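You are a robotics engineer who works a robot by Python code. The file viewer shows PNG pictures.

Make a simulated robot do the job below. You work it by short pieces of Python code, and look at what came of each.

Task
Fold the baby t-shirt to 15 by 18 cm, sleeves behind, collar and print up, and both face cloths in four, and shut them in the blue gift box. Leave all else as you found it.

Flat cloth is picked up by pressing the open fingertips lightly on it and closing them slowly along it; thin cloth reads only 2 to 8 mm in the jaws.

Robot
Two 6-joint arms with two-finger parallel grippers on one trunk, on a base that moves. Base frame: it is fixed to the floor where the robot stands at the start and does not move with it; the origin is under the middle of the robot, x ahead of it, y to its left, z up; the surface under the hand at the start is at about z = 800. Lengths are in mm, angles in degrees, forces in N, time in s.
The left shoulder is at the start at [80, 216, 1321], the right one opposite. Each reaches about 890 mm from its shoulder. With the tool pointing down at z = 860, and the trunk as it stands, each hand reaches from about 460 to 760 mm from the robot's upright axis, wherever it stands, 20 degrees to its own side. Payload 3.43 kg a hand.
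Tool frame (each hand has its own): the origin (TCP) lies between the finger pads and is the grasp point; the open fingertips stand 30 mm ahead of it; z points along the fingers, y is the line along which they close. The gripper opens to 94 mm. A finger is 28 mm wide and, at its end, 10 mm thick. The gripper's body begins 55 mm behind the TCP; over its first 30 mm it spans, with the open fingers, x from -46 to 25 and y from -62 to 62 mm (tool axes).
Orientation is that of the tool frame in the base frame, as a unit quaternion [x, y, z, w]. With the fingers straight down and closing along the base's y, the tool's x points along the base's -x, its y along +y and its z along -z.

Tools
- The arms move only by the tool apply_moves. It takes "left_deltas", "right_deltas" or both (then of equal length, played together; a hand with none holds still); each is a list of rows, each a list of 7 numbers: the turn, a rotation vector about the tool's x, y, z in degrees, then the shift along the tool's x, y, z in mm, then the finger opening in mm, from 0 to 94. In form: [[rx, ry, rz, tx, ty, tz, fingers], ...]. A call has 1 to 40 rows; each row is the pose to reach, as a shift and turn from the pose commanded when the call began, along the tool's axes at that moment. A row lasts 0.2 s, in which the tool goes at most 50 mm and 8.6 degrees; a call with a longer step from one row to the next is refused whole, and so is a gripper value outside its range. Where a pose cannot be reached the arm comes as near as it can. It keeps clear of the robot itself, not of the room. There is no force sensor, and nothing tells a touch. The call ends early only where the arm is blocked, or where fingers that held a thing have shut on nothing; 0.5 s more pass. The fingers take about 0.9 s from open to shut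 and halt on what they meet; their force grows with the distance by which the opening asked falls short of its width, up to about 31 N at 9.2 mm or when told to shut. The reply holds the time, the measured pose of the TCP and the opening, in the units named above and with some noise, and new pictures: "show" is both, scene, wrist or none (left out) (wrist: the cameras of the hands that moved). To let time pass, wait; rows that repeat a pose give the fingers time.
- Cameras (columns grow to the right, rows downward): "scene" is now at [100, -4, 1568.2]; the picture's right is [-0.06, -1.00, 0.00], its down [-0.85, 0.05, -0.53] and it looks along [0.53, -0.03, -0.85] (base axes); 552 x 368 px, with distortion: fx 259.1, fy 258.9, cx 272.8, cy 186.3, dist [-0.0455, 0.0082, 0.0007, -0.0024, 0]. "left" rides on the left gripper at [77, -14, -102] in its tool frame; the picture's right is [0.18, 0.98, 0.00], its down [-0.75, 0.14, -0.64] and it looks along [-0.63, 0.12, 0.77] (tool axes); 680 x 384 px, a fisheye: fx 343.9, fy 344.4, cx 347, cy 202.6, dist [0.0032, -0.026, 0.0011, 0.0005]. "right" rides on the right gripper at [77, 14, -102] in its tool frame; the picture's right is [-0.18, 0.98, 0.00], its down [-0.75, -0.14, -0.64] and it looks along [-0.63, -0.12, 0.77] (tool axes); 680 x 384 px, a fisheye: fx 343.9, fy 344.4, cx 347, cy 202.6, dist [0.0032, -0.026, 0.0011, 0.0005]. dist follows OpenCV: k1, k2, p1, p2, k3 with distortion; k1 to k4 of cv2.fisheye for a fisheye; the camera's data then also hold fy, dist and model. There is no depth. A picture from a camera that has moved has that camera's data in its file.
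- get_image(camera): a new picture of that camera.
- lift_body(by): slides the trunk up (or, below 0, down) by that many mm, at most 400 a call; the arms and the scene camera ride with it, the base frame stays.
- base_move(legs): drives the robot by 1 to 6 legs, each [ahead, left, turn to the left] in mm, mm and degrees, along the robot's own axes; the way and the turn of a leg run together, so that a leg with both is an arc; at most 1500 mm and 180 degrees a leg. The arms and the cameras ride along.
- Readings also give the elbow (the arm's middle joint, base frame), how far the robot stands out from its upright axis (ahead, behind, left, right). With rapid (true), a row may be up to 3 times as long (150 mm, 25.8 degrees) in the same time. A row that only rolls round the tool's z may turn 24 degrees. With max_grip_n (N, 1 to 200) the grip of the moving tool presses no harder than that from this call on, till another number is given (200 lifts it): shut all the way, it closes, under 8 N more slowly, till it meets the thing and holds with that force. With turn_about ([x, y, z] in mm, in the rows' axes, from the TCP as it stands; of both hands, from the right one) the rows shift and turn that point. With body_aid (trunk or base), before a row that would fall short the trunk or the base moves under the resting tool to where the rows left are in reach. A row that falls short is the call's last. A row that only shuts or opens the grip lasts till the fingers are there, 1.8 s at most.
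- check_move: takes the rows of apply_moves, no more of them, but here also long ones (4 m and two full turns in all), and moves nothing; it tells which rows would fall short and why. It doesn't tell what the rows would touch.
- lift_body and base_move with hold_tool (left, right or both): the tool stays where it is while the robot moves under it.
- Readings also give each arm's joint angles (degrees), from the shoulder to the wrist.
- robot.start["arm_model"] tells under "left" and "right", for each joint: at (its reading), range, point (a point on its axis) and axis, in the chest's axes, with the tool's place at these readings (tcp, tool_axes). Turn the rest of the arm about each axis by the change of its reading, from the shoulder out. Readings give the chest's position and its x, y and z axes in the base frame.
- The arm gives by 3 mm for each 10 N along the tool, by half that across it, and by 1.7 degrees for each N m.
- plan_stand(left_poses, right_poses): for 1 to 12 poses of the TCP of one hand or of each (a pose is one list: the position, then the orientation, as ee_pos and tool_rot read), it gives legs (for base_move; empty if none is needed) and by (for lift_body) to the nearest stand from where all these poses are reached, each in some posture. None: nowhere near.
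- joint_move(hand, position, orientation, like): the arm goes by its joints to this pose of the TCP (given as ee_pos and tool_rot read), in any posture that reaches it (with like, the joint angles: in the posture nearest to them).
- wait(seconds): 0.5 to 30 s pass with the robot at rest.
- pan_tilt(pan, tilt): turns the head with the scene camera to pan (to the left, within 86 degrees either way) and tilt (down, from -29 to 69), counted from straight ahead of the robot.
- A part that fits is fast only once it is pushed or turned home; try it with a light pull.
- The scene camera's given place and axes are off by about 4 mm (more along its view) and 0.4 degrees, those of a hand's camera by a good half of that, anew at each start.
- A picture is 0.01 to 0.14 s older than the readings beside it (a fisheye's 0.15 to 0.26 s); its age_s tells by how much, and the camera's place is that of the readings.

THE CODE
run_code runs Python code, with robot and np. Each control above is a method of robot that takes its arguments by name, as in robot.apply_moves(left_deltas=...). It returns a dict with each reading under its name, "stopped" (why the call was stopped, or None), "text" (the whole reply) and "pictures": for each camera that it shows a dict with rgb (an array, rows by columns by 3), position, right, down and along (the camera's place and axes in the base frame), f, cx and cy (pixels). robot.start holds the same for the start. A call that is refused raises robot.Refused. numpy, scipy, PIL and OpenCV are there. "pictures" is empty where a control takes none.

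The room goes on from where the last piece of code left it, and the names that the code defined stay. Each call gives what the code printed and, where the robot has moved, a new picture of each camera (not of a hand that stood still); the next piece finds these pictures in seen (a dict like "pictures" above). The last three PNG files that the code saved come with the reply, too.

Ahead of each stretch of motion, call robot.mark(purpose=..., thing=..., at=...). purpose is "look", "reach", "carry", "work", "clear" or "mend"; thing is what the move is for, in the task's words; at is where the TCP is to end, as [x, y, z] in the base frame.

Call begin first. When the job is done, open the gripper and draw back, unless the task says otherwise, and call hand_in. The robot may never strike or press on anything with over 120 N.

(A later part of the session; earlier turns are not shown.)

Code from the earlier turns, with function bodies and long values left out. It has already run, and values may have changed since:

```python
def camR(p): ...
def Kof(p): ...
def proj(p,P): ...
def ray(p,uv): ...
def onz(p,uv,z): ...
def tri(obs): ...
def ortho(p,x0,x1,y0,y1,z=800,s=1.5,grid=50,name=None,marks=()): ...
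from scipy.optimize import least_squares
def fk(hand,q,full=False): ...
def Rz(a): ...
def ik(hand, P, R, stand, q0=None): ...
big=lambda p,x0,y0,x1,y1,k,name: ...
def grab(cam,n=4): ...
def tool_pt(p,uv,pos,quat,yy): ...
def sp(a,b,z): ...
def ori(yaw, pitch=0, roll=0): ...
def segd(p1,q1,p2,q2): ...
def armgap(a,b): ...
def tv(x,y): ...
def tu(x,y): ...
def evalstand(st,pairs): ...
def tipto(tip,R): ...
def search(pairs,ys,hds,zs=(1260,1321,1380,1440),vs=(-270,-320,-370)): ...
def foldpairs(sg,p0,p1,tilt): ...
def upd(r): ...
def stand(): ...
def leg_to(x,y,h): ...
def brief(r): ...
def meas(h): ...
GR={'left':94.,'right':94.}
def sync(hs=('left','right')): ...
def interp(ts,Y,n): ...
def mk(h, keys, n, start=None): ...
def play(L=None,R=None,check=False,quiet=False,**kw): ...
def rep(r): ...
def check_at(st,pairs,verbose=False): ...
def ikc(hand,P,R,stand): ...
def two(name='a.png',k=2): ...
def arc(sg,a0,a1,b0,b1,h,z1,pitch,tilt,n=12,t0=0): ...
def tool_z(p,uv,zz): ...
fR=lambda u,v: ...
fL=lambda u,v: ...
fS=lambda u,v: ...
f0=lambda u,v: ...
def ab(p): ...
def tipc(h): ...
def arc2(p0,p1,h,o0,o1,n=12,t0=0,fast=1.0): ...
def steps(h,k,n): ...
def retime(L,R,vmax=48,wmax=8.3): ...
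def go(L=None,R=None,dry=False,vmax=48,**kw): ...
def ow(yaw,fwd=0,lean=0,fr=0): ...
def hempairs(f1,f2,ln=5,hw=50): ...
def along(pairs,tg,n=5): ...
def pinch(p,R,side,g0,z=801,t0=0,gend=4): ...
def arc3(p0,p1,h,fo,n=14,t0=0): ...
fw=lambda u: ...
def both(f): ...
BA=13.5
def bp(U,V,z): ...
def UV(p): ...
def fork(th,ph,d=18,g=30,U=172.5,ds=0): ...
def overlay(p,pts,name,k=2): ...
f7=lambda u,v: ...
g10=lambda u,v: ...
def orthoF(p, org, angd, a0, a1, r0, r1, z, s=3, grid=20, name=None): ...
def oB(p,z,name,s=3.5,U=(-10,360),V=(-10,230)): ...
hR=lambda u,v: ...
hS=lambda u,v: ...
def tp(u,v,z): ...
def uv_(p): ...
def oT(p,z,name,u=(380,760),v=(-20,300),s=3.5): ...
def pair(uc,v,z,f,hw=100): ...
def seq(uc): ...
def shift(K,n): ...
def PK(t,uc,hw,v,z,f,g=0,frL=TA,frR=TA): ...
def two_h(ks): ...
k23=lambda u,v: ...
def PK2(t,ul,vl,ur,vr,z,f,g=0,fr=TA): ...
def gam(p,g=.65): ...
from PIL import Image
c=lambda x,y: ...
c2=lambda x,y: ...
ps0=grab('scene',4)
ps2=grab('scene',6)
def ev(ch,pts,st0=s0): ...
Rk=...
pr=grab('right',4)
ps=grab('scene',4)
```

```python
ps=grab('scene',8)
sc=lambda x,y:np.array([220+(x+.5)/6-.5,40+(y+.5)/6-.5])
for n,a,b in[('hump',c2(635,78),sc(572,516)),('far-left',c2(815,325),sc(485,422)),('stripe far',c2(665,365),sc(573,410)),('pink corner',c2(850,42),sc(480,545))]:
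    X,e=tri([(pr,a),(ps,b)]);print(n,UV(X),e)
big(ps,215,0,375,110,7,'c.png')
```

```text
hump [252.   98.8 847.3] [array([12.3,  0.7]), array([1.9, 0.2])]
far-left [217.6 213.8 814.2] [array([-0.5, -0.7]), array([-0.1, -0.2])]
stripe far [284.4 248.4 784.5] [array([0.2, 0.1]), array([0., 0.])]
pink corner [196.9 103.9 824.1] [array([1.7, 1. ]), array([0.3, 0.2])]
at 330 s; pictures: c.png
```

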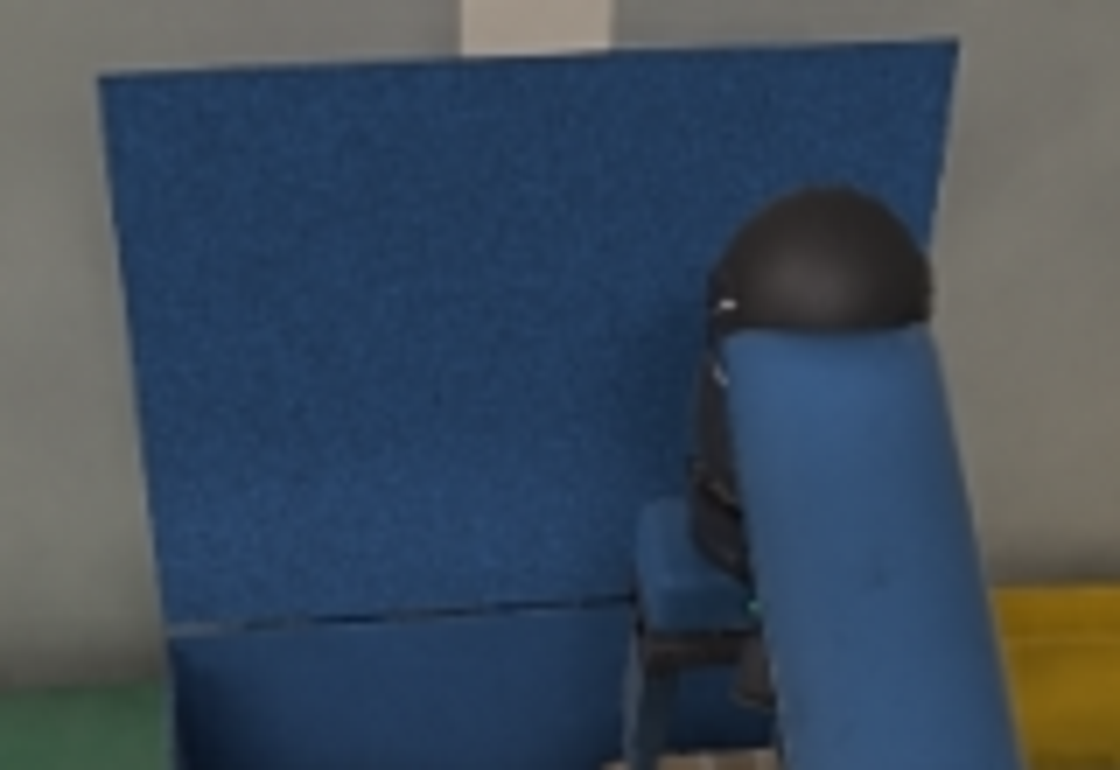

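```python
Rp=ori(BA,0,0)
robot.mark(purpose='work',thing='face cloths',at=list(map(float,tipto(bp(237,104,818),Rp)[0])))
Rk=[(2,bp(238,108,866),Rp,29),(3,bp(237,105,852),Rp,29),(6,bp(237,104,818),Rp,29),(7,bp(237,104,818),Rp,29),(10,bp(239,108,865),Rp,32),(13,bp(250,120,935),ori(BA,10,0),60),(14,bp(250,120,935),ori(BA,10,0),60)]
go(R=Rk,dry=True)
r=go(R=Rk)
pr=grab('right',4);ps=grab('scene',4)
Image.fromarray(pr['rgb']).resize((1360,768),Image.BICUBIC).save('b.png')
oB(pr,828,'a.png',3.4,(0,350),(0,220))
```

```text
right max step 29.9 4.8 margins [12, 11, 12, 15, 15, 14, 14, 15, 14, 11, 8, 7, 6, 6]
gap [327, 327, 327, 327, 327, 327, 327, 327, 327, 327, 327, 327, 327, 327]
every row is in reach
t 332.5 stopped None chest z 1255.7
  left tip [571.   61.6 849.7] err [-0.3 -0.9 -0.9] rot err 0.0 gap 40.3 [28.3, 7.8, 0.0, 118.7, 9.8, -102.1, -17.8]
  right tip [ 908.8 -484.   936.2] err [-0.2 -1.   1.2] rot err 0.2 gap 59.8 [-0.8, 49.1, 0.0, 69.9, -0.1, -109.0, -0.3]
["right joints allow a turn about the tool's z of: [170.0, -170.0]"]
at 333 s; pictures: scene, right, b.png, a.png
```

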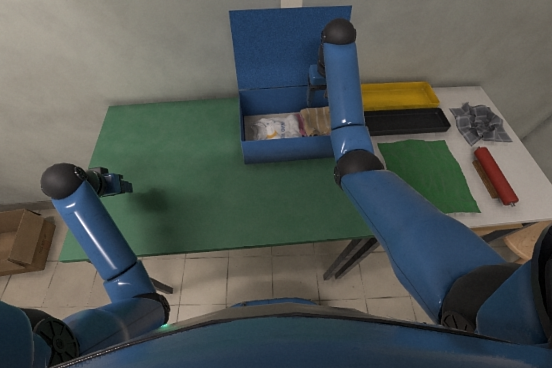

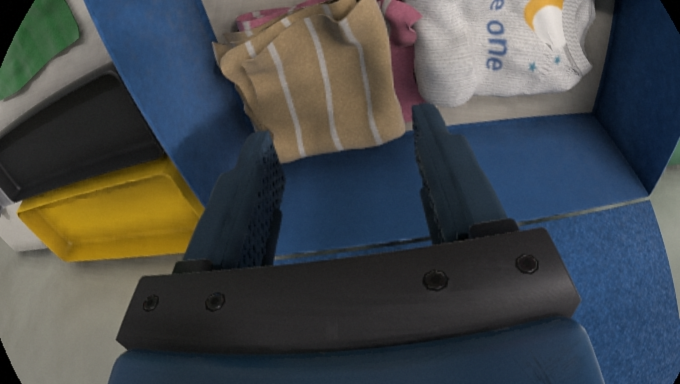

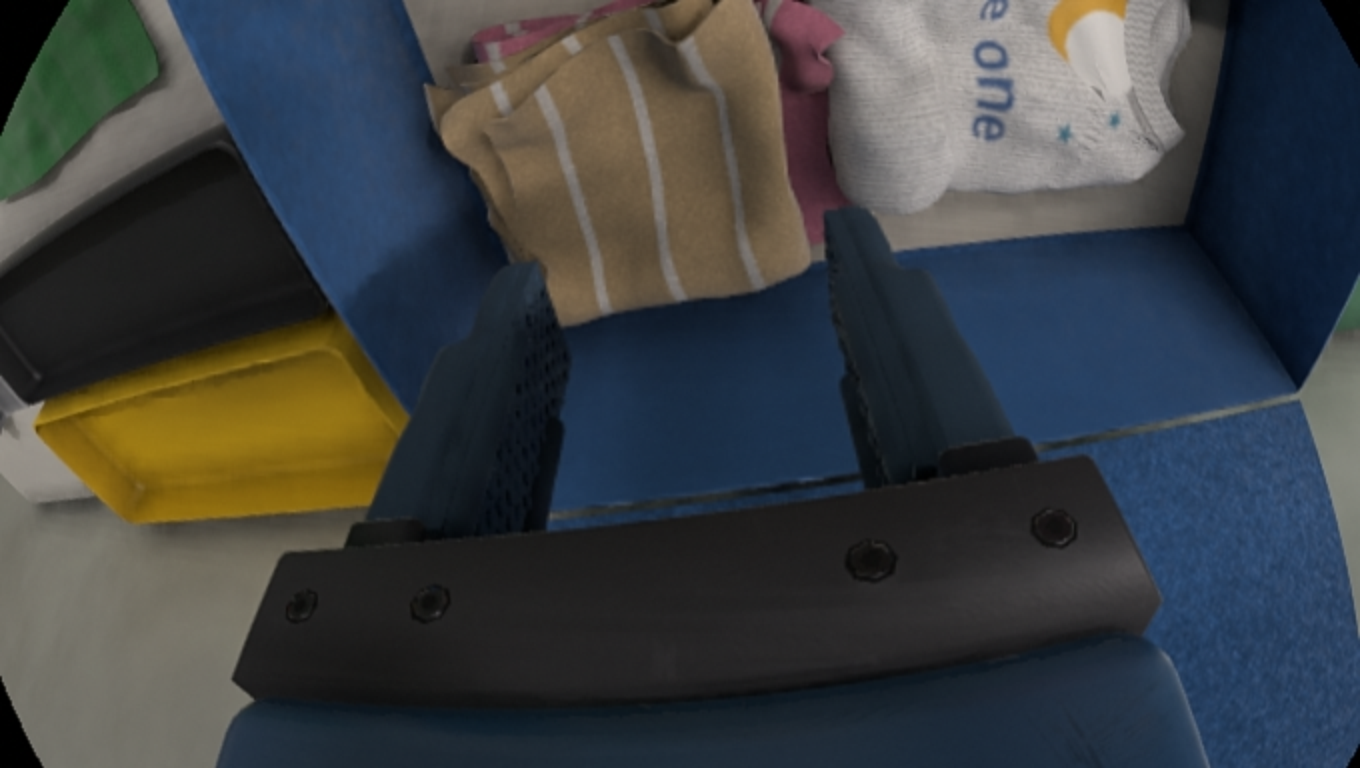

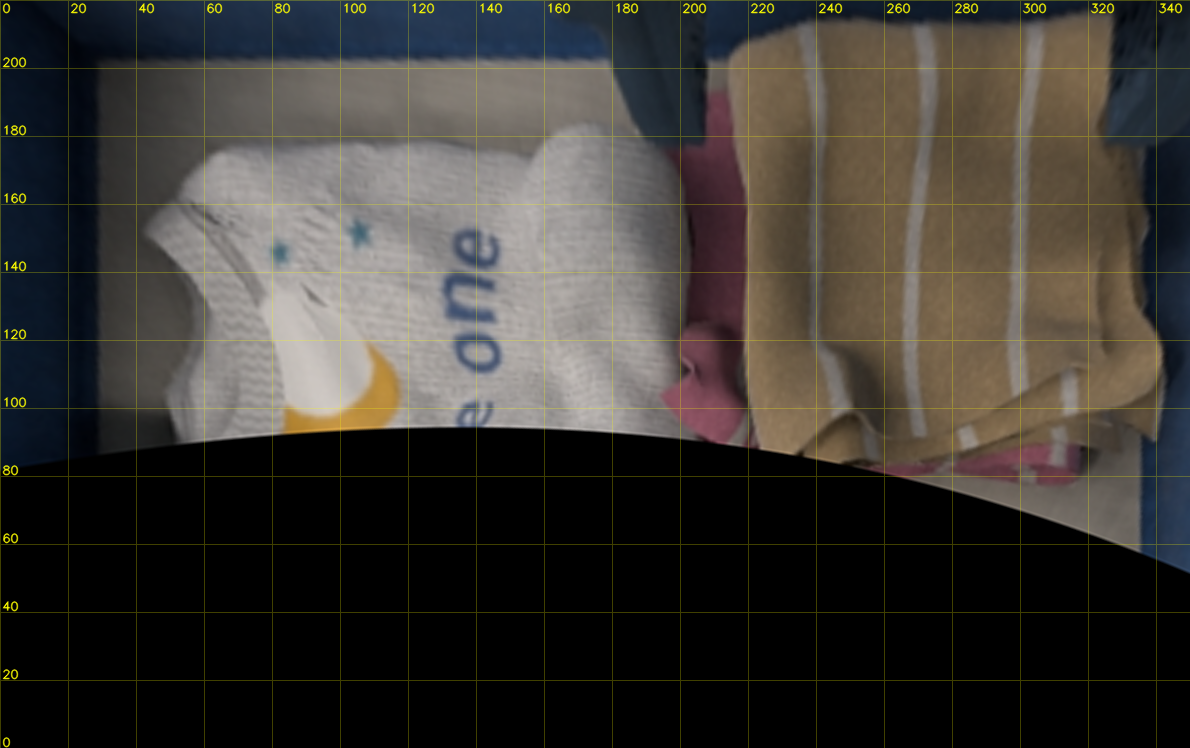

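```python
ps=grab('scene',8)
big(ps,215,0,375,110,7,'a.png')
big(ps0,215,10,375,120,7,'b.png')
def lidpts(th,Rr=221):
    E=lambda R_,U:bp(U,219-R_*np.cos(np.radians(th)),918+R_*np.sin(np.radians(th)))
    return np.array([E(Rr,0),E(Rr,348),E(0,0),E(0,348),E(245,147),E(245,201)])
for th in(100,104,108):
    print(th,np.round((proj(ps,lidpts(th))-[215,0]+.5)*7).tolist())
    print('   ',np.round((proj(ps0,lidpts(th))-[215,10]+.5)*7).tolist())
```

```text
100 [[99.0, 114.0], [974.0, 72.0], [166.0, 635.0], [881.0, 586.0], [476.0, 23.0], [616.0, 17.0]]
    [[121.0, 204.0], [936.0, 160.0], [180.0, 667.0], [854.0, 619.0], [472.0, 121.0], [602.0, 114.0]]
104 [[99.0, 103.0], [962.0, 62.0], [166.0, 635.0], [881.0, 586.0], [471.0, 12.0], [608.0, 6.0]]
    [[121.0, 191.0], [925.0, 148.0], [180.0, 667.0], [854.0, 619.0], [467.0, 108.0], [594.0, 102.0]]
108 [[100.0, 95.0], [950.0, 55.0], [166.0, 635.0], [881.0, 586.0], [465.0, 5.0], [600.0, -1.0]]
    [[121.0, 182.0], [914.0, 140.0], [180.0, 667.0], [854.0, 619.0], [461.0, 99.0], [587.0, 92.0]]
at 333 s; pictures: a.png, b.png
```

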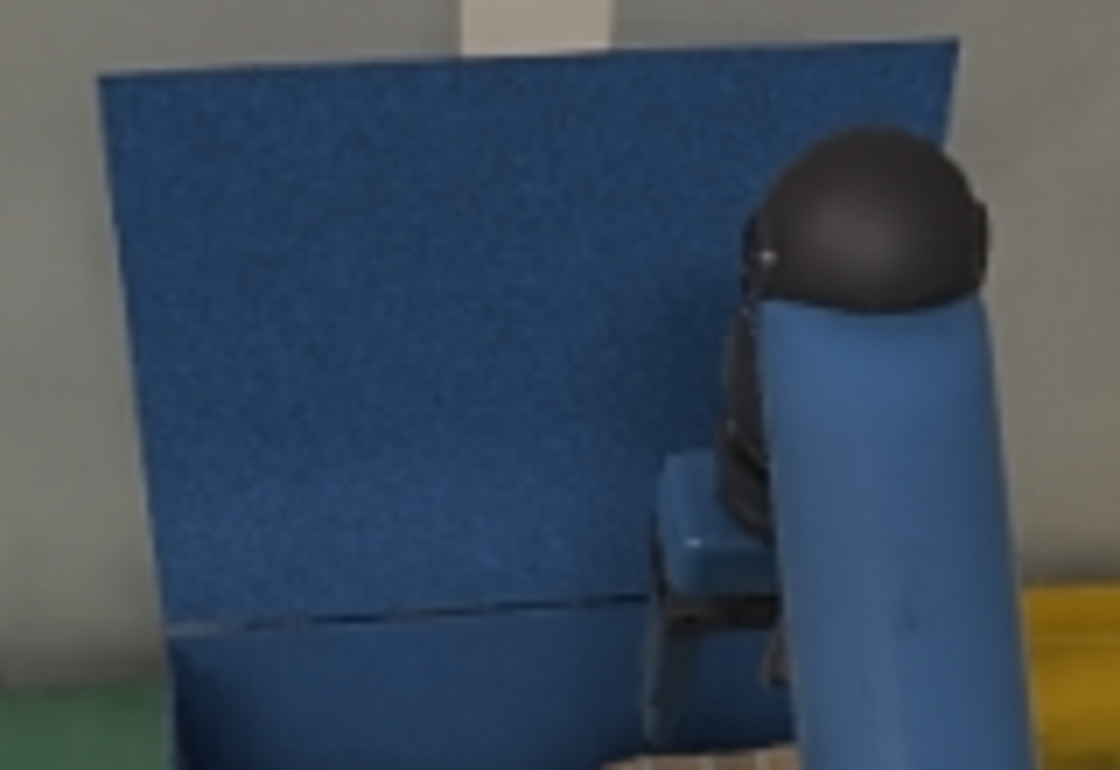

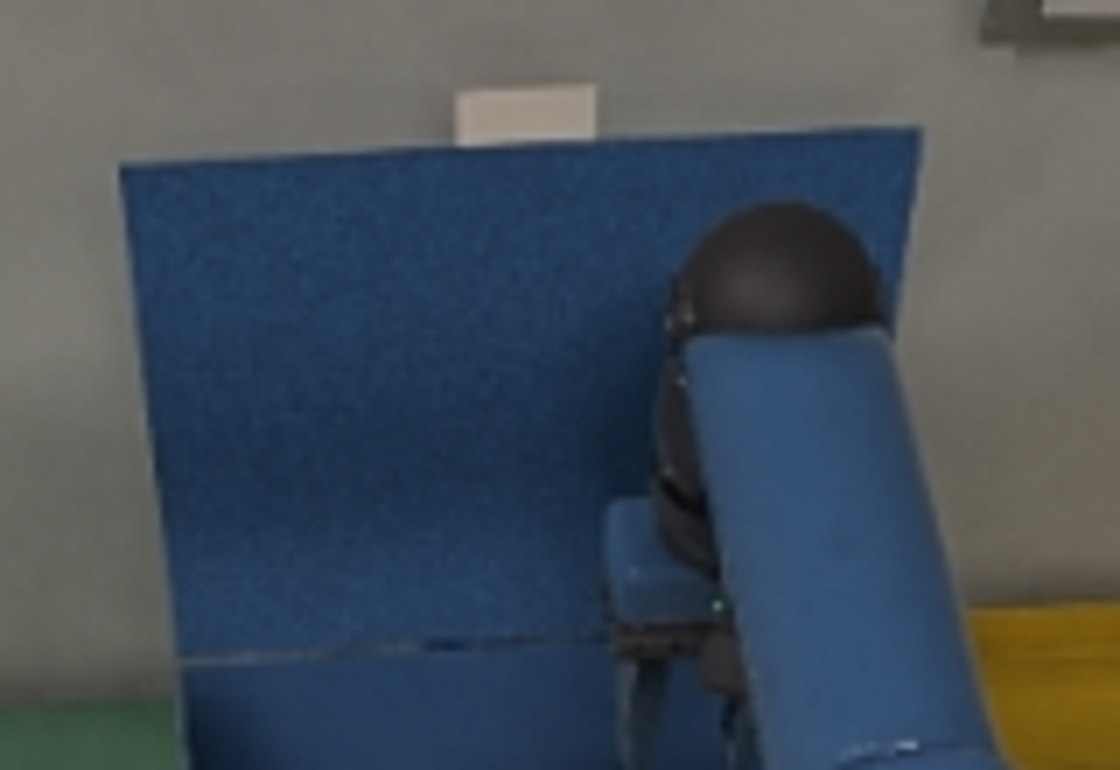

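```python
big(ps2,215,30,375,140,7,'a.png')
print(ps['position'],ps0['position'],ps2['position'])
```

```text
[ 262.5 -420.8 1500.2] [ 262.7 -420.8 1563.9] [ 262.6 -421.3 1649.9]
at 333 s; pictures: a.png
```

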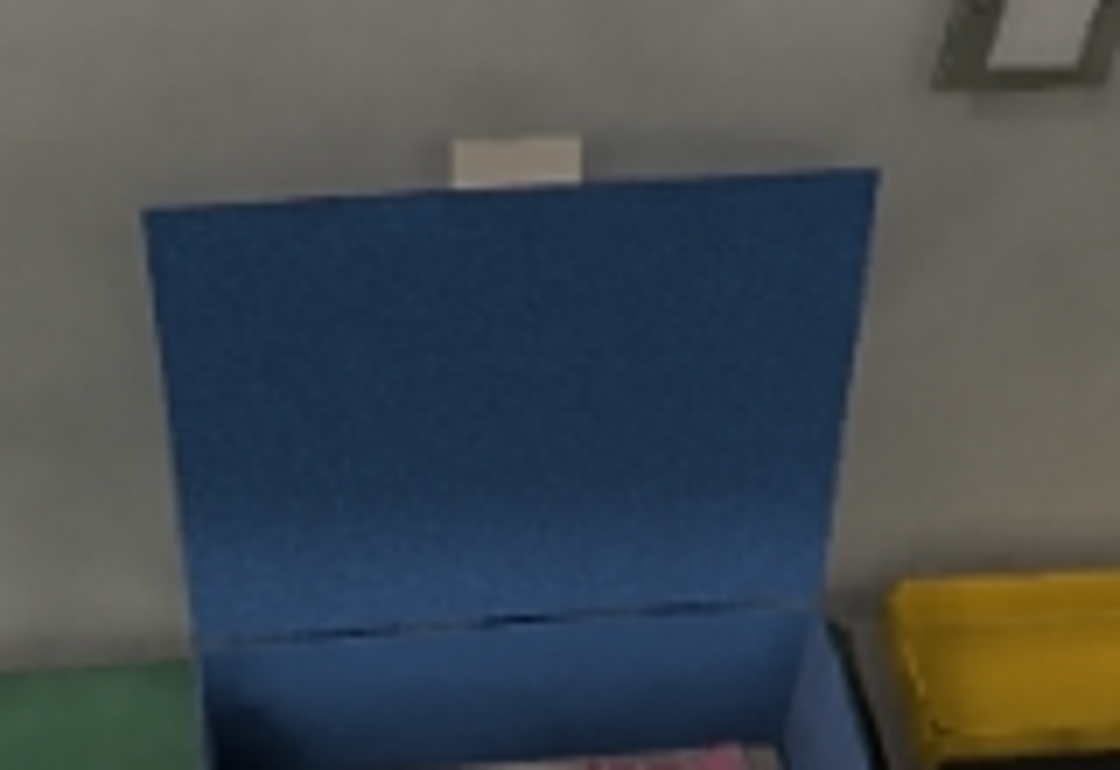

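```python
cA=lambda x,y,y0:np.array([215+(x+.5)/7-.5,y0+(y+.5)/7-.5])
obs={'TL':[(ps,cA(99,76,0)),(ps0,cA(120,165,10)),(ps2,cA(141,212,30))],
     'TR':[(ps,cA(959,39,0)),(ps0,cA(922,127,10)),(ps2,cA(879,169,30))],
     'tabL':[(ps0,cA(455,92,10)),(ps2,cA(453,141,30))],'tabR':[(ps0,cA(597,84,10)),(ps2,cA(581,134,30))],
     'HL':[(ps,cA(167,632,0)),(ps0,cA(180,663,10)),(ps2,cA(195,646,30))]}
for k,o in obs.items():
    X,e=tri(o);print(k,UV(X),e)
# joint fit: th, lid length, tab radius, lid width, U0 ; hinge from HL/HR rays
def res(x):
    th,Rl,Rt,W,U0,hv,hz,ta,tb=x
    E=lambda R_,U:bp(U,hv-R_*np.cos(np.radians(th)),hz+R_*np.sin(np.radians(th)))
    P_={'TL':E(Rl,U0),'TR':E(Rl,U0+W),'tabL':E(Rt,ta),'tabR':E(Rt,tb),'HL':E(0,U0)}
    r=[(proj(p,P_[k])[0]-uv) for k,o in obs.items() for p,uv in o]+[proj(ps2,E(0,U0+W))[0]-cA(823,601,30)]
    return np.concatenate(r+[[(hz-918)*.3]])
f_=least_squares(res,[106,225,248,348,0,219,918,147,201]);print(np.round(f_.x,1),np.abs(f_.fun).max())
th,Rl,Rt=f_.x[:3];print('tab tip V,z',f_.x[5]-Rt*np.cos(np.radians(th)),f_.x[6]+Rt*np.sin(np.radians(th)))
# wall: where it meets the table, left of the box
print([UV(onz(ps2,[uv],800)[0]) for uv in (cA(20,672,30),cA(170,661,30))])
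```

```text
TL [5.0000e-01 2.7890e+02 1.1393e+03] [array([-0.2, -0.1]), array([-0.2,  0.2]), array([ 0.4, -0.1])]
TR [ 347.7  280.5 1137.3] [array([-0.1,  0. ]), array([ 0., -0.]), array([0., 0.])]
tabL [ 145.7  300.4 1150.8] [array([0.2, 0. ]), array([-0.2, -0. ])]
tabR [ 205.3  294.6 1154.2] [array([0., 0.]), array([-0., -0.])]
HL [1.000e-01 2.192e+02 9.195e+02] [array([-0.2, -0.1]), array([-0. ,  0.2]), array([ 0.2, -0.1])]
[1.064e+02 2.271e+02 2.486e+02 3.487e+02 2.000e-01 2.199e+02 9.182e+02
 1.443e+02 2.043e+02] 0.3992546019812977
tab tip V,z 289.99861816516113 1156.7155348816511
[array([-117.6,  325.4,  800. ]), array([-23.5, 324.3, 800. ])]
at 333 s; pictures: none, as the robot has not moved
```

```python
X,e=tri([(ps0,cA(982,43,10)),(ps2,cA(933,88,30))]);print('switch plate corner',UV(X),e)
HV2,HZ2,RT2=221.,918.,248.
def forkc(th,ph,d,g,s,U=174.):
    # s: distance of the tab's tip below the upper pad
    t=np.array([np.cos(np.radians(ph)),-np.sin(np.radians(ph))]);n=np.array([-t[1],t[0]])
    E=np.array([HV2-RT2*np.cos(np.radians(th)),HZ2+RT2*np.sin(np.radians(th))])
    c=E+d*t+(s-g/2)*n
    return bp(U,c[0],c[1]),ow(90,90-ph,0,BA)
s0=stand()
for dv in(0,45,85):
  b=np.array(s0[:2])+dv*np.array([np.cos(np.radians(s0[2])),np.sin(np.radians(s0[2]))])
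  for ch in(1255,1310,1370):
    o=[]
    for th,phs in[(106.4,(40,45,50,55,60)),(75,(35,45,55)),(45,(30,40,50)),(20,(30,40,50)),(0,(30,40,50))]:
        row=[]
        for ph in phs:
            q,m,p=ikc('right',*tipto(*forkc(th,ph,16,40,7)),(b[0],b[1],s0[2],ch));row.append(None if q is None else round(m))
        o.append(row)
    print(dv,ch,o)
```

```text
switch plate corner [ 383.7  325.  1149.2] [array([-0.2, -0. ]), array([0.2, 0. ])]
0 1255 [[23, 17, 9, 2, None], [24, 14, 6], [22, 12, 1], [16, 17, 10], [23, 22, 24]]
0 1310 [[23, 17, 11, 4, None], [30, 19, 11], [24, 21, 9], [22, 22, 19], [30, 29, 30]]
0 1370 [[21, 16, 10, 3, None], [38, 27, 17], [29, 30, 18], [29, 28, 29], [40, 38, 38]]
45 1255 [[33, 29, 26, 24, 16], [18, 7, -1], [13, 8, -4], [9, 9, 6], [16, 15, 16]]
45 1310 [[38, 34, 30, 26, 18], [25, 13, 4], [16, 17, 5], [15, 14, 16], [24, 22, 22]]
45 1370 [[43, 38, 32, 25, 18], [33, 21, 11], [21, 22, 15], [23, 21, 22], [34, 31, 30]]
85 1255 [[26, 22, 18, 15, 12], [12, 2, -7], [6, 3, -9], [3, 3, 3], [11, 9, 10]]
85 1310 [[32, 27, 23, 19, 16], [20, 8, -1], [9, 10, 1], [9, 8, 9], [19, 17, 16]]
85 1370 [[39, 34, 29, 25, 22], [29, 17, 6], [14, 14, 12], [17, 15, 15], [30, 26, 25]]
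at 333 s; pictures: none, as the robot has not moved
```

```python
TH=106.4
pf,Rf=forkc(TH,48,15,54,9)
pre=forkc(TH,48,-28,54,9)[0]
robot.mark(purpose='reach',thing='lid of the blue gift box',at=list(map(float,tipto(pf,Rf)[0])))
Rk=[(6,bp(212,172,1062),ow(45,30,0,BA),56),(12,pre,Rf,54),(13,pre,Rf,54)]
print(UV(pre),UV(pf))
go(R=Rk,dry=True)
```

```text
[ 174.   258.9 1164.7] [ 174.   287.7 1132.7]
right max step 22.4 8.1 margins [6, 6, 7, 7, 8, 9, 10, 11, 13, 14, 17, 20, 22, 25, 27, 27, 27]
gap [327, 327, 327, 327, 326, 326, 326, 326, 325, 325, 324, 324, 323, 323, 323, 323, 323]
every row is in reach
at 333 s; pictures: scene
```

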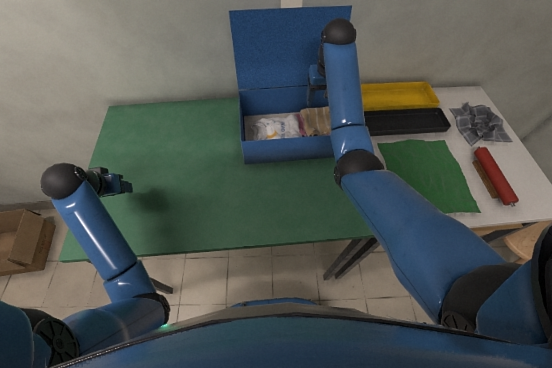

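```python
r=go(R=Rk)
pr=grab('right',4);ps3=grab('scene',4)
E=lambda R_,U,th=TH:bp(U,HV2-R_*np.cos(np.radians(th)),HZ2+R_*np.sin(np.radians(th)))
overlay(pr,np.array([E(248,144),E(248,204),E(227,144),E(227,204),E(227,348),E(227,280),E(0,348),E(0,200)]),'a.png',2)
big(ps3,220,70,380,180,7,'b.png')
```

```text
t 336.3 stopped None chest z 1255.7
  left tip [571.   61.6 849.7] err [-0.3 -0.9 -0.9] rot err 0.0 gap 40.3 [28.3, 7.8, 0.0, 118.7, 9.8, -102.1, -17.8]
  right tip [1025.  -376.6 1165.8] err [-1.3  0.1  1.1] rot err 0.3 gap 53.9 [-8.0, 69.9, 0.0, 60.0, -4.9, -88.3, -84.7]
["right joints allow a turn about the tool's z of: [250.0, -80.0]"]
at 336 s; pictures: scene, right, a.png, b.png
```

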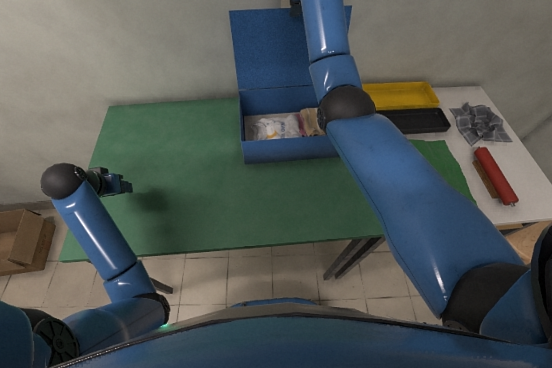

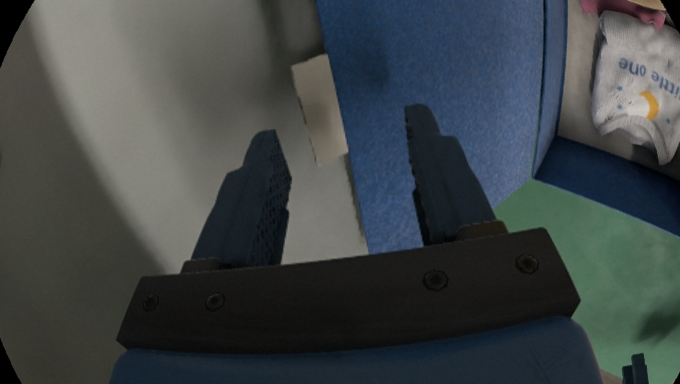

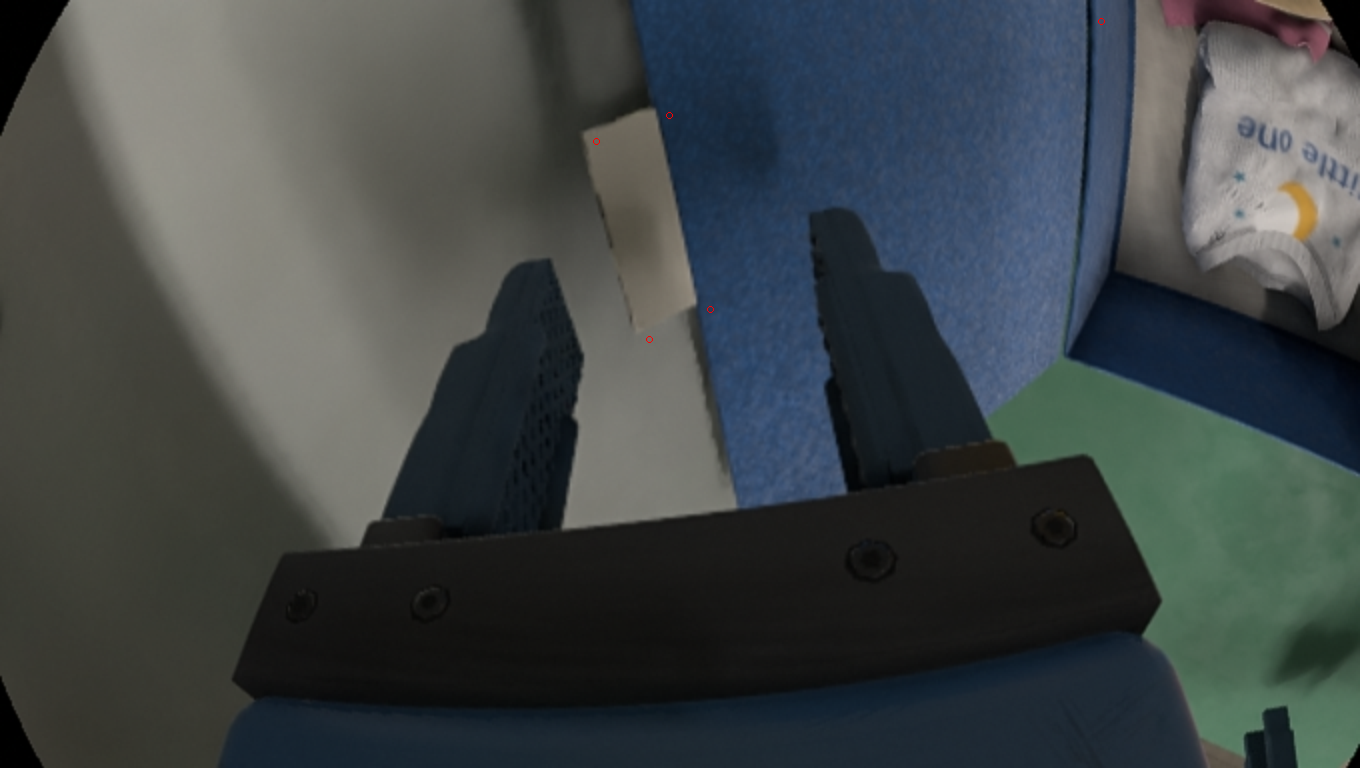

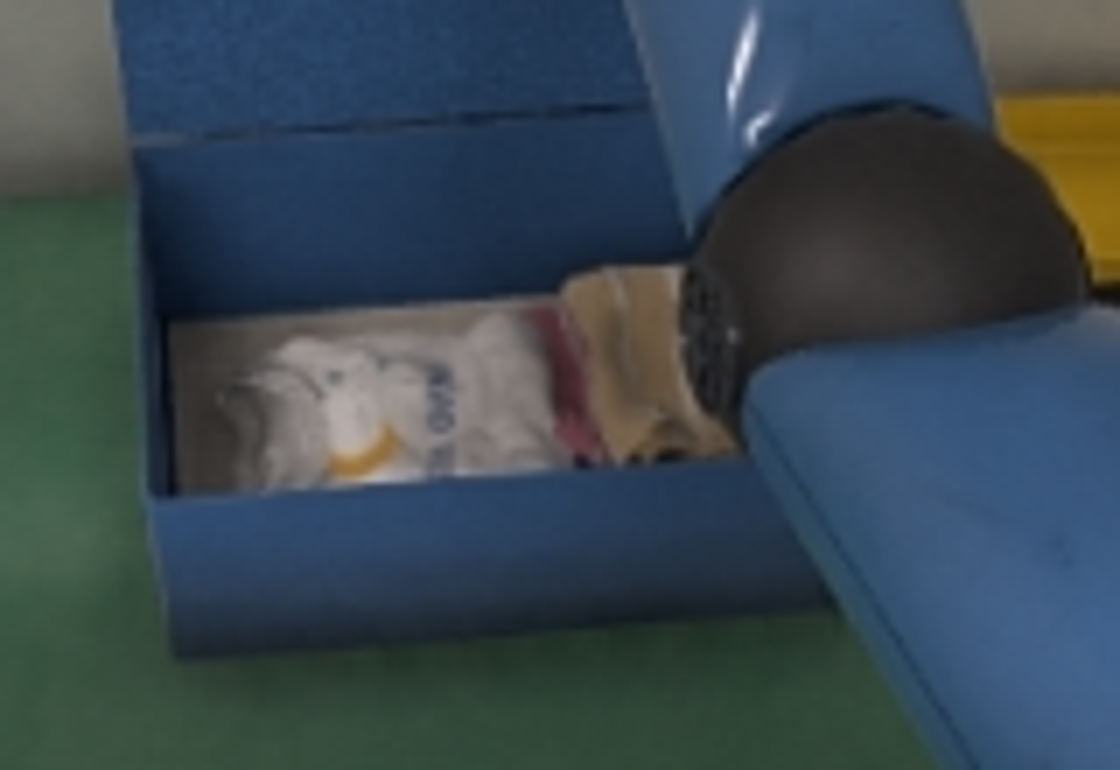

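```python
o=[(248,144,c2(636,332)),(248,204,c2(584,131)),(227,144,c2(696,302)),(227,204,c2(655,107)),(0,0,c2(1065,357))]
def res(x):
    dU,hv,hz,th=x
    r=[proj(pr,bp(U+dU,hv-R_*np.cos(np.radians(th)),hz+R_*np.sin(np.radians(th))))[0]-uv for R_,U,uv in o]
    return np.concatenate(r+[[(hz-918)*.5,(th-106.4)*.7]])
f_=least_squares(res,[0,221,918,106.4]);print(np.round(f_.x,1),np.round(f_.fun,1))
dU,HV2,HZ2,TH=f_.x
U_=174+dU
K=lambda t,th,ph,d,g,s:(t,*forkc(th,ph,d,g,s,U_),g)
A=[K(3,TH,48,-2,54,9),K(5,TH,48,15,54,9)]
print([UV(k[1]) for k in A])
# outer corner of the upper finger against the wall
t_=np.array([np.cos(np.radians(48)),-np.sin(np.radians(48))]);n_=np.array([-t_[1],t_[0]]);print(UV(A[-1][1])[1:]+37*n_)
B=[K(3,98,48,16,50,3),K(6,84,47,17,42,3),K(9,68,45,18,32,3),K(12,52,42,18,24,4),K(15,36,40,18,22,8),K(18,21,40,18,22,13),K(21,9,40,18,24,18),K(24,2,40,18,26,22)]
go(R=A+[(k[0]+5,*k[1:]) for k in B],dry=True)
```

```text
[  2.8 226.3 918.5 105.8] [ 0.4 -0.5 -0.9  0.5  0.9 -0.6  0.2 -0.6 -1.1  2.   0.3 -0.4]
[array([ 176.8,  279.2, 1146.6]), array([ 176.8,  290.6, 1133.9])]
[ 318.09635854 1158.65783244]
right max step 22.1 1.1 margins [25, 21, 18, 15, 13, 16, 23, 28, 25, 21, 18, 15, 13, 11, 10, 10, 10, 11, 13, 14, 16, 18, 19, 19, 20, 21, 22, 22, 23]
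gap [323, 323, 323, 323, 323, 323, 323, 323, 323, 323, 323, 323, 323, 323, 323, 323, 323, 324, 324, 324, 325, 325, 325, 326, 326, 326, 326, 326, 326]
every row is in reach
at 336 s; pictures: scene
```

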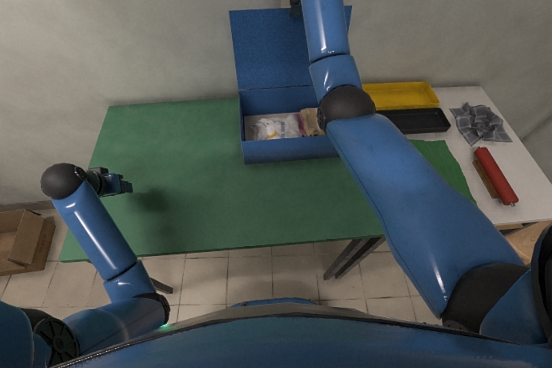

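```python
robot.mark(purpose='work',thing='lid of the blue gift box',at=list(map(float,tipto(B[-1][1],B[-1][2])[0])))
r=go(R=A+[(k[0]+5,*k[1:]) for k in B])
pr=grab('right',4);ps3=grab('scene',4)
Image.fromarray(pr['rgb']).resize((1360,768),Image.BICUBIC).save('a.png')
big(ps3,220,70,380,180,7,'b.png')
```

```text
t 342.5 stopped None chest z 1255.7
  left tip [570.8  61.5 849.8] err [-0.5 -0.9 -0.8] rot err 0.1 gap 40.3 [28.3, 7.8, 0.0, 118.7, 9.8, -102.1, -17.8]
  right tip [ 772.4 -440.6  923.1] err [-0.9 -0.3  0.6] rot err 0.3 gap 27.0 [-13.3, 5.8, 0.0, 124.2, -9.6, -80.9, -80.5]
["right joints allow a turn about the tool's z of: [250.0, -90.0]"]
at 343 s; pictures: scene, right, a.png, b.png
```

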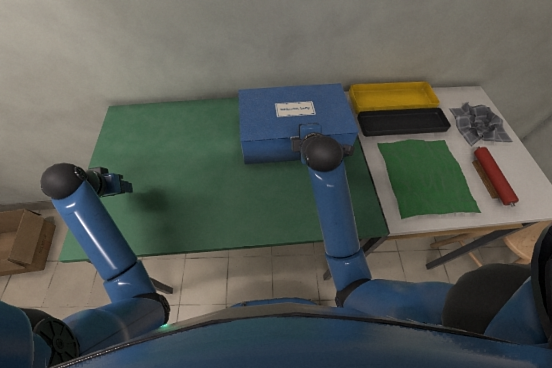

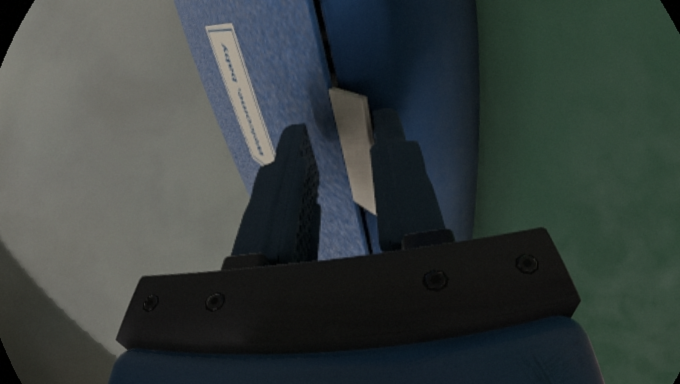

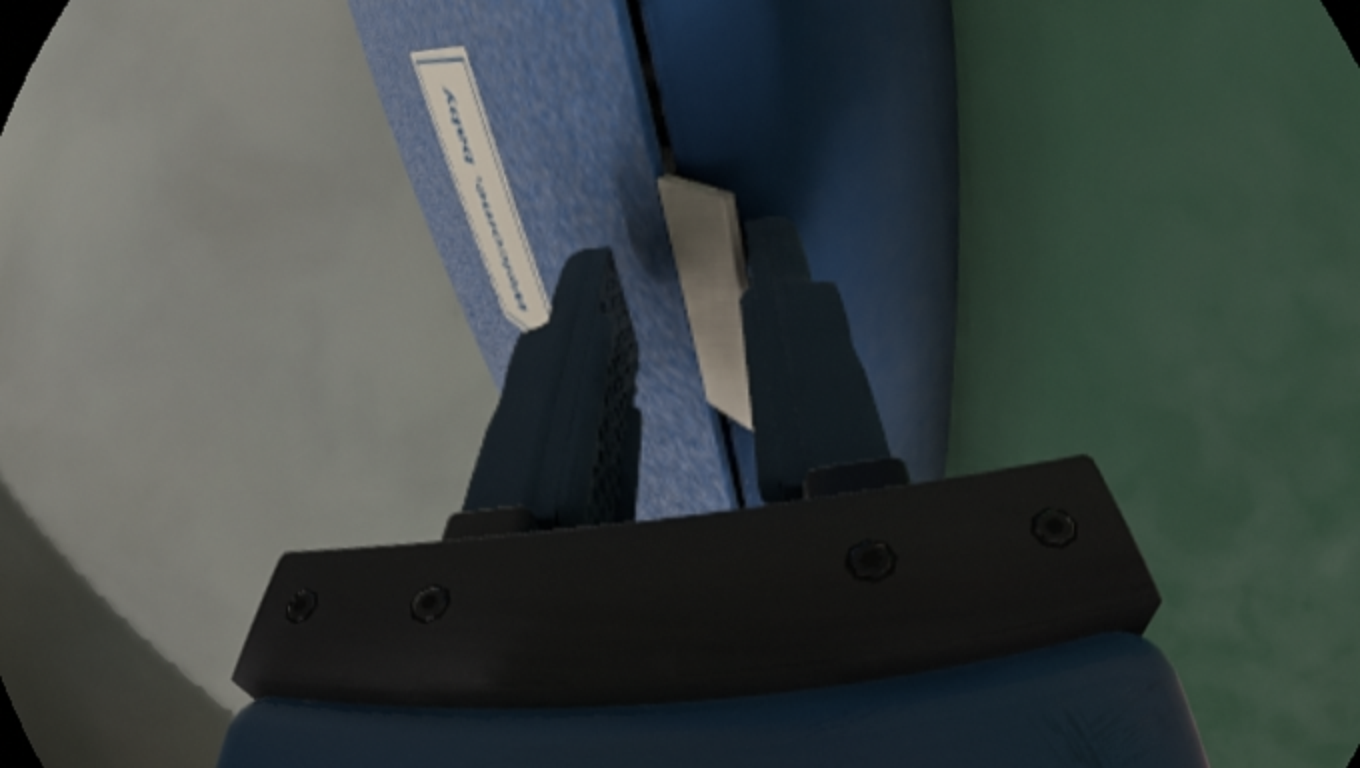

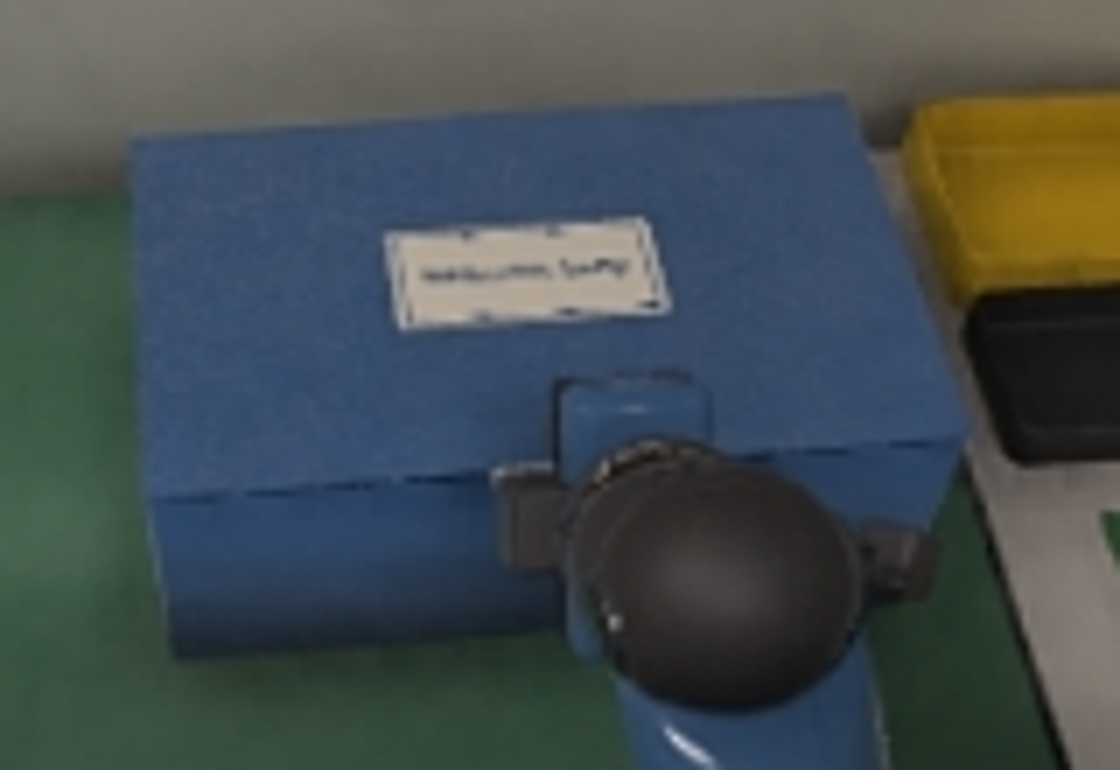

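```python
k=B[-1];p=k[1]+np.array([0,0,-8.5]);Rb=k[2]
back=-(bp(0,1,0)-bp(0,0,0))
r=go(R=[(3,p+2*back,Rb,26),(4,p+3*back,Rb,26)])
pr=grab('right',4);ps3=grab('scene',4)
Image.fromarray(pr['rgb']).resize((1360,768),Image.BICUBIC).save('a.png')
big(ps3,220,70,380,180,7,'b.png')
```

```text
t 343.7 stopped None chest z 1255.7
  left tip [570.9  61.6 849.8] err [-0.4 -0.8 -0.8] rot err 0.1 gap 40.3 [28.3, 7.8, 0.0, 118.7, 9.8, -102.1, -17.8]
  right tip [ 769.9 -441.4  914.3] err [-0.5 -0.3  0.2] rot err 0.3 gap 26.9 [-13.3, 4.6, 0.0, 123.9, -9.7, -79.4, -80.2]
["right joints allow a turn about the tool's z of: [250.0, -90.0]"]
at 344 s; pictures: scene, right, a.png, b.png
```

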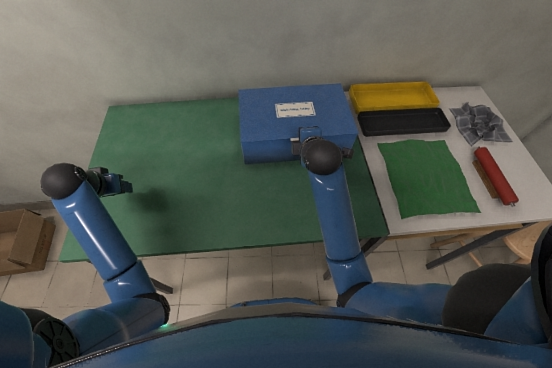

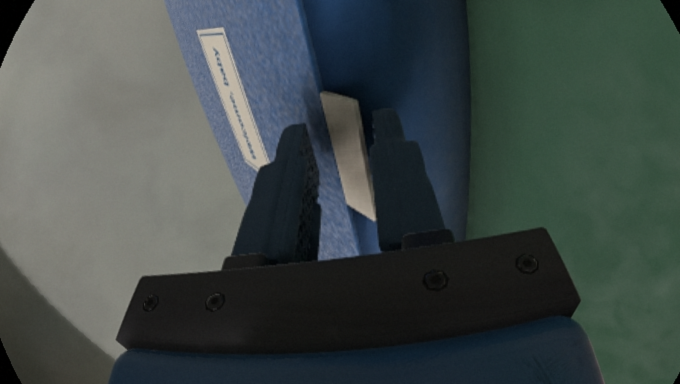

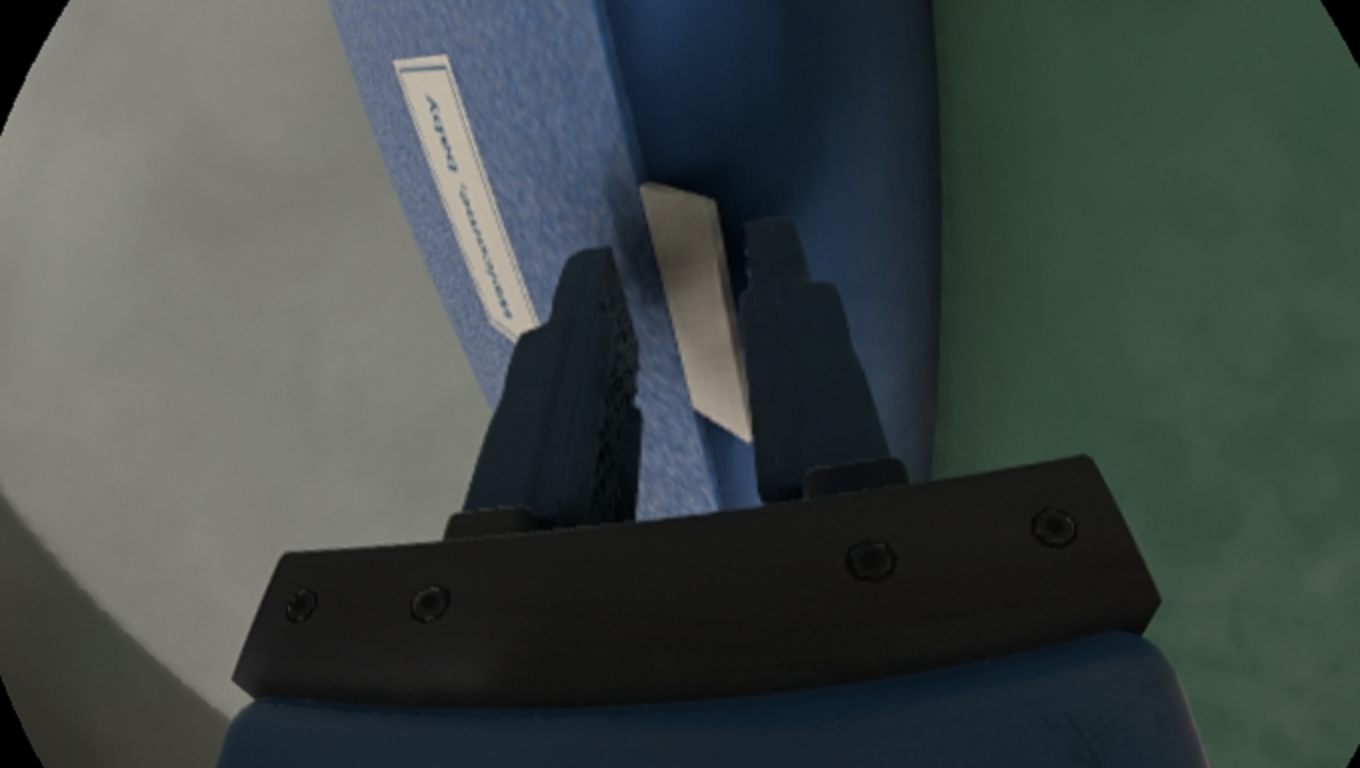

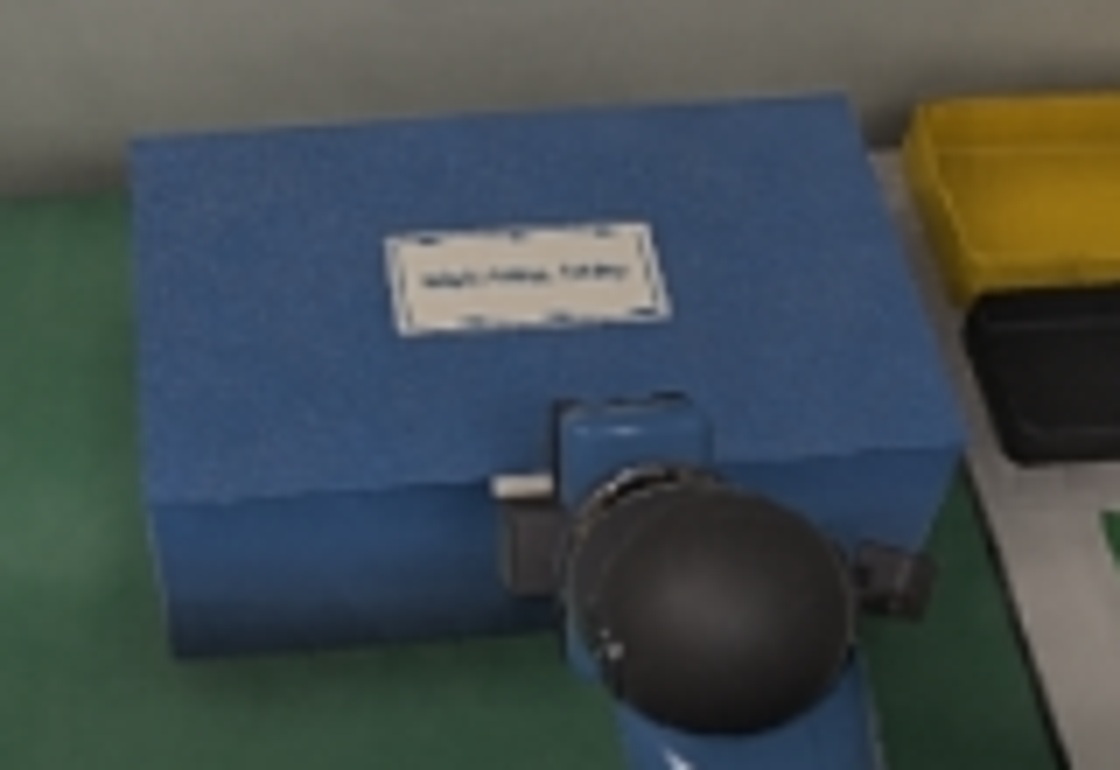

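```python
p=tipc('right');tz=Rb[:,2]
pe=tp(800,175,990);Re=ow(90,48,0,BA)
robot.mark(purpose='clear',thing='blue gift box',at=list(map(float,tipto(pe,Re)[0])))
Rk=[(3,p-42*tz+4*back,Rb,44),(7,pe,Re,70)]
go(R=Rk,dry=True)
r=go(R=Rk)
pr=grab('right',4);ps3=grab('scene',6)
Image.fromarray(pr['rgb']).resize((1360,768),Image.BICUBIC).save('a.png')
Image.fromarray(ps3['rgb']).resize((1380,920),Image.BICUBIC).save('b.png')
Image.fromarray(robot.start['pictures']['scene']['rgb']).resize((1380,920),Image.BICUBIC).save('c.png')
```

```text
right max step 43.5 0.7 margins [22, 18, 14, 10, 4, 0, -1]
gap [327, 327, 327, 327, 327, 327, 327]
right hand would fall short: row 6, 7 (row 6: joint 3 at its end (1 is at the shoulder); short by 3.0 mm and 0.0 degrees; the last pose is in reach with the trunk moved by 50.0 mm; with body_aid the robot looks for a place from which the rows are in reach)
right max step 43.5 0.7 margins [22, 18, 14, 10, 4, 0, -1]
gap [327, 327, 327, 327, 327, 327, 327]
right hand would fall short: row 6, 7 (row 6: joint 3 at its end (1 is at the shoulder); short by 3.0 mm and 0.0 degrees; the last pose is in reach with the trunk moved by 50.0 mm; with body_aid the robot looks for a place from which the rows are in reach)
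Traceback (most recent call last):
  File "code147", line 6, in <module>
    r=go(R=Rk)
  File "code29", line 23, in go
    play(L,R,check=True);raise RuntimeError('short')
                         ^^^^^^^^^^^^^^^^^^^^^^^^^^^
RuntimeError: short
at 344 s; pictures: scene
```

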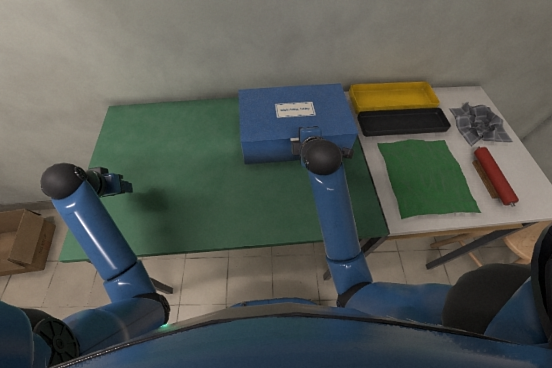

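```python
pe=tp(850,190,980);Re=ow(90,42,0,BA)
robot.mark(purpose='clear',thing='blue gift box',at=list(map(float,tipto(pe,Re)[0])))
Rk=[(3,p-42*tz+4*back,Rb,44),(8,pe,Re,70)]
r=go(R=Rk)
pr=grab('right',4);ps3=grab('scene',6)
Image.fromarray(pr['rgb']).resize((1360,768),Image.BICUBIC).save('a.png')
Image.fromarray(ps3['rgb']).resize((1380,920),Image.BICUBIC).save('b.png')
Image.fromarray(robot.start['pictures']['scene']['rgb']).resize((1380,920),Image.BICUBIC).save('c.png')
```

```text
t 345.7 stopped None chest z 1255.7
  left tip [570.8  61.5 849.9] err [-0.5 -1.  -0.7] rot err 0.0 gap 40.3 [28.3, 7.8, 0.0, 118.7, 9.8, -102.1, -17.8]
  right tip [ 720.1 -607.5  981.1] err [-0.7 -0.4  1.1] rot err 0.2 gap 70.2 [15.6, 7.3, 0.0, 142.1, 11.7, -108.1, -98.7]
["right joints allow a turn about the tool's z of: [270.0, -70.0]"]
at 346 s; pictures: scene, right, a.png, b.png, c.png
```

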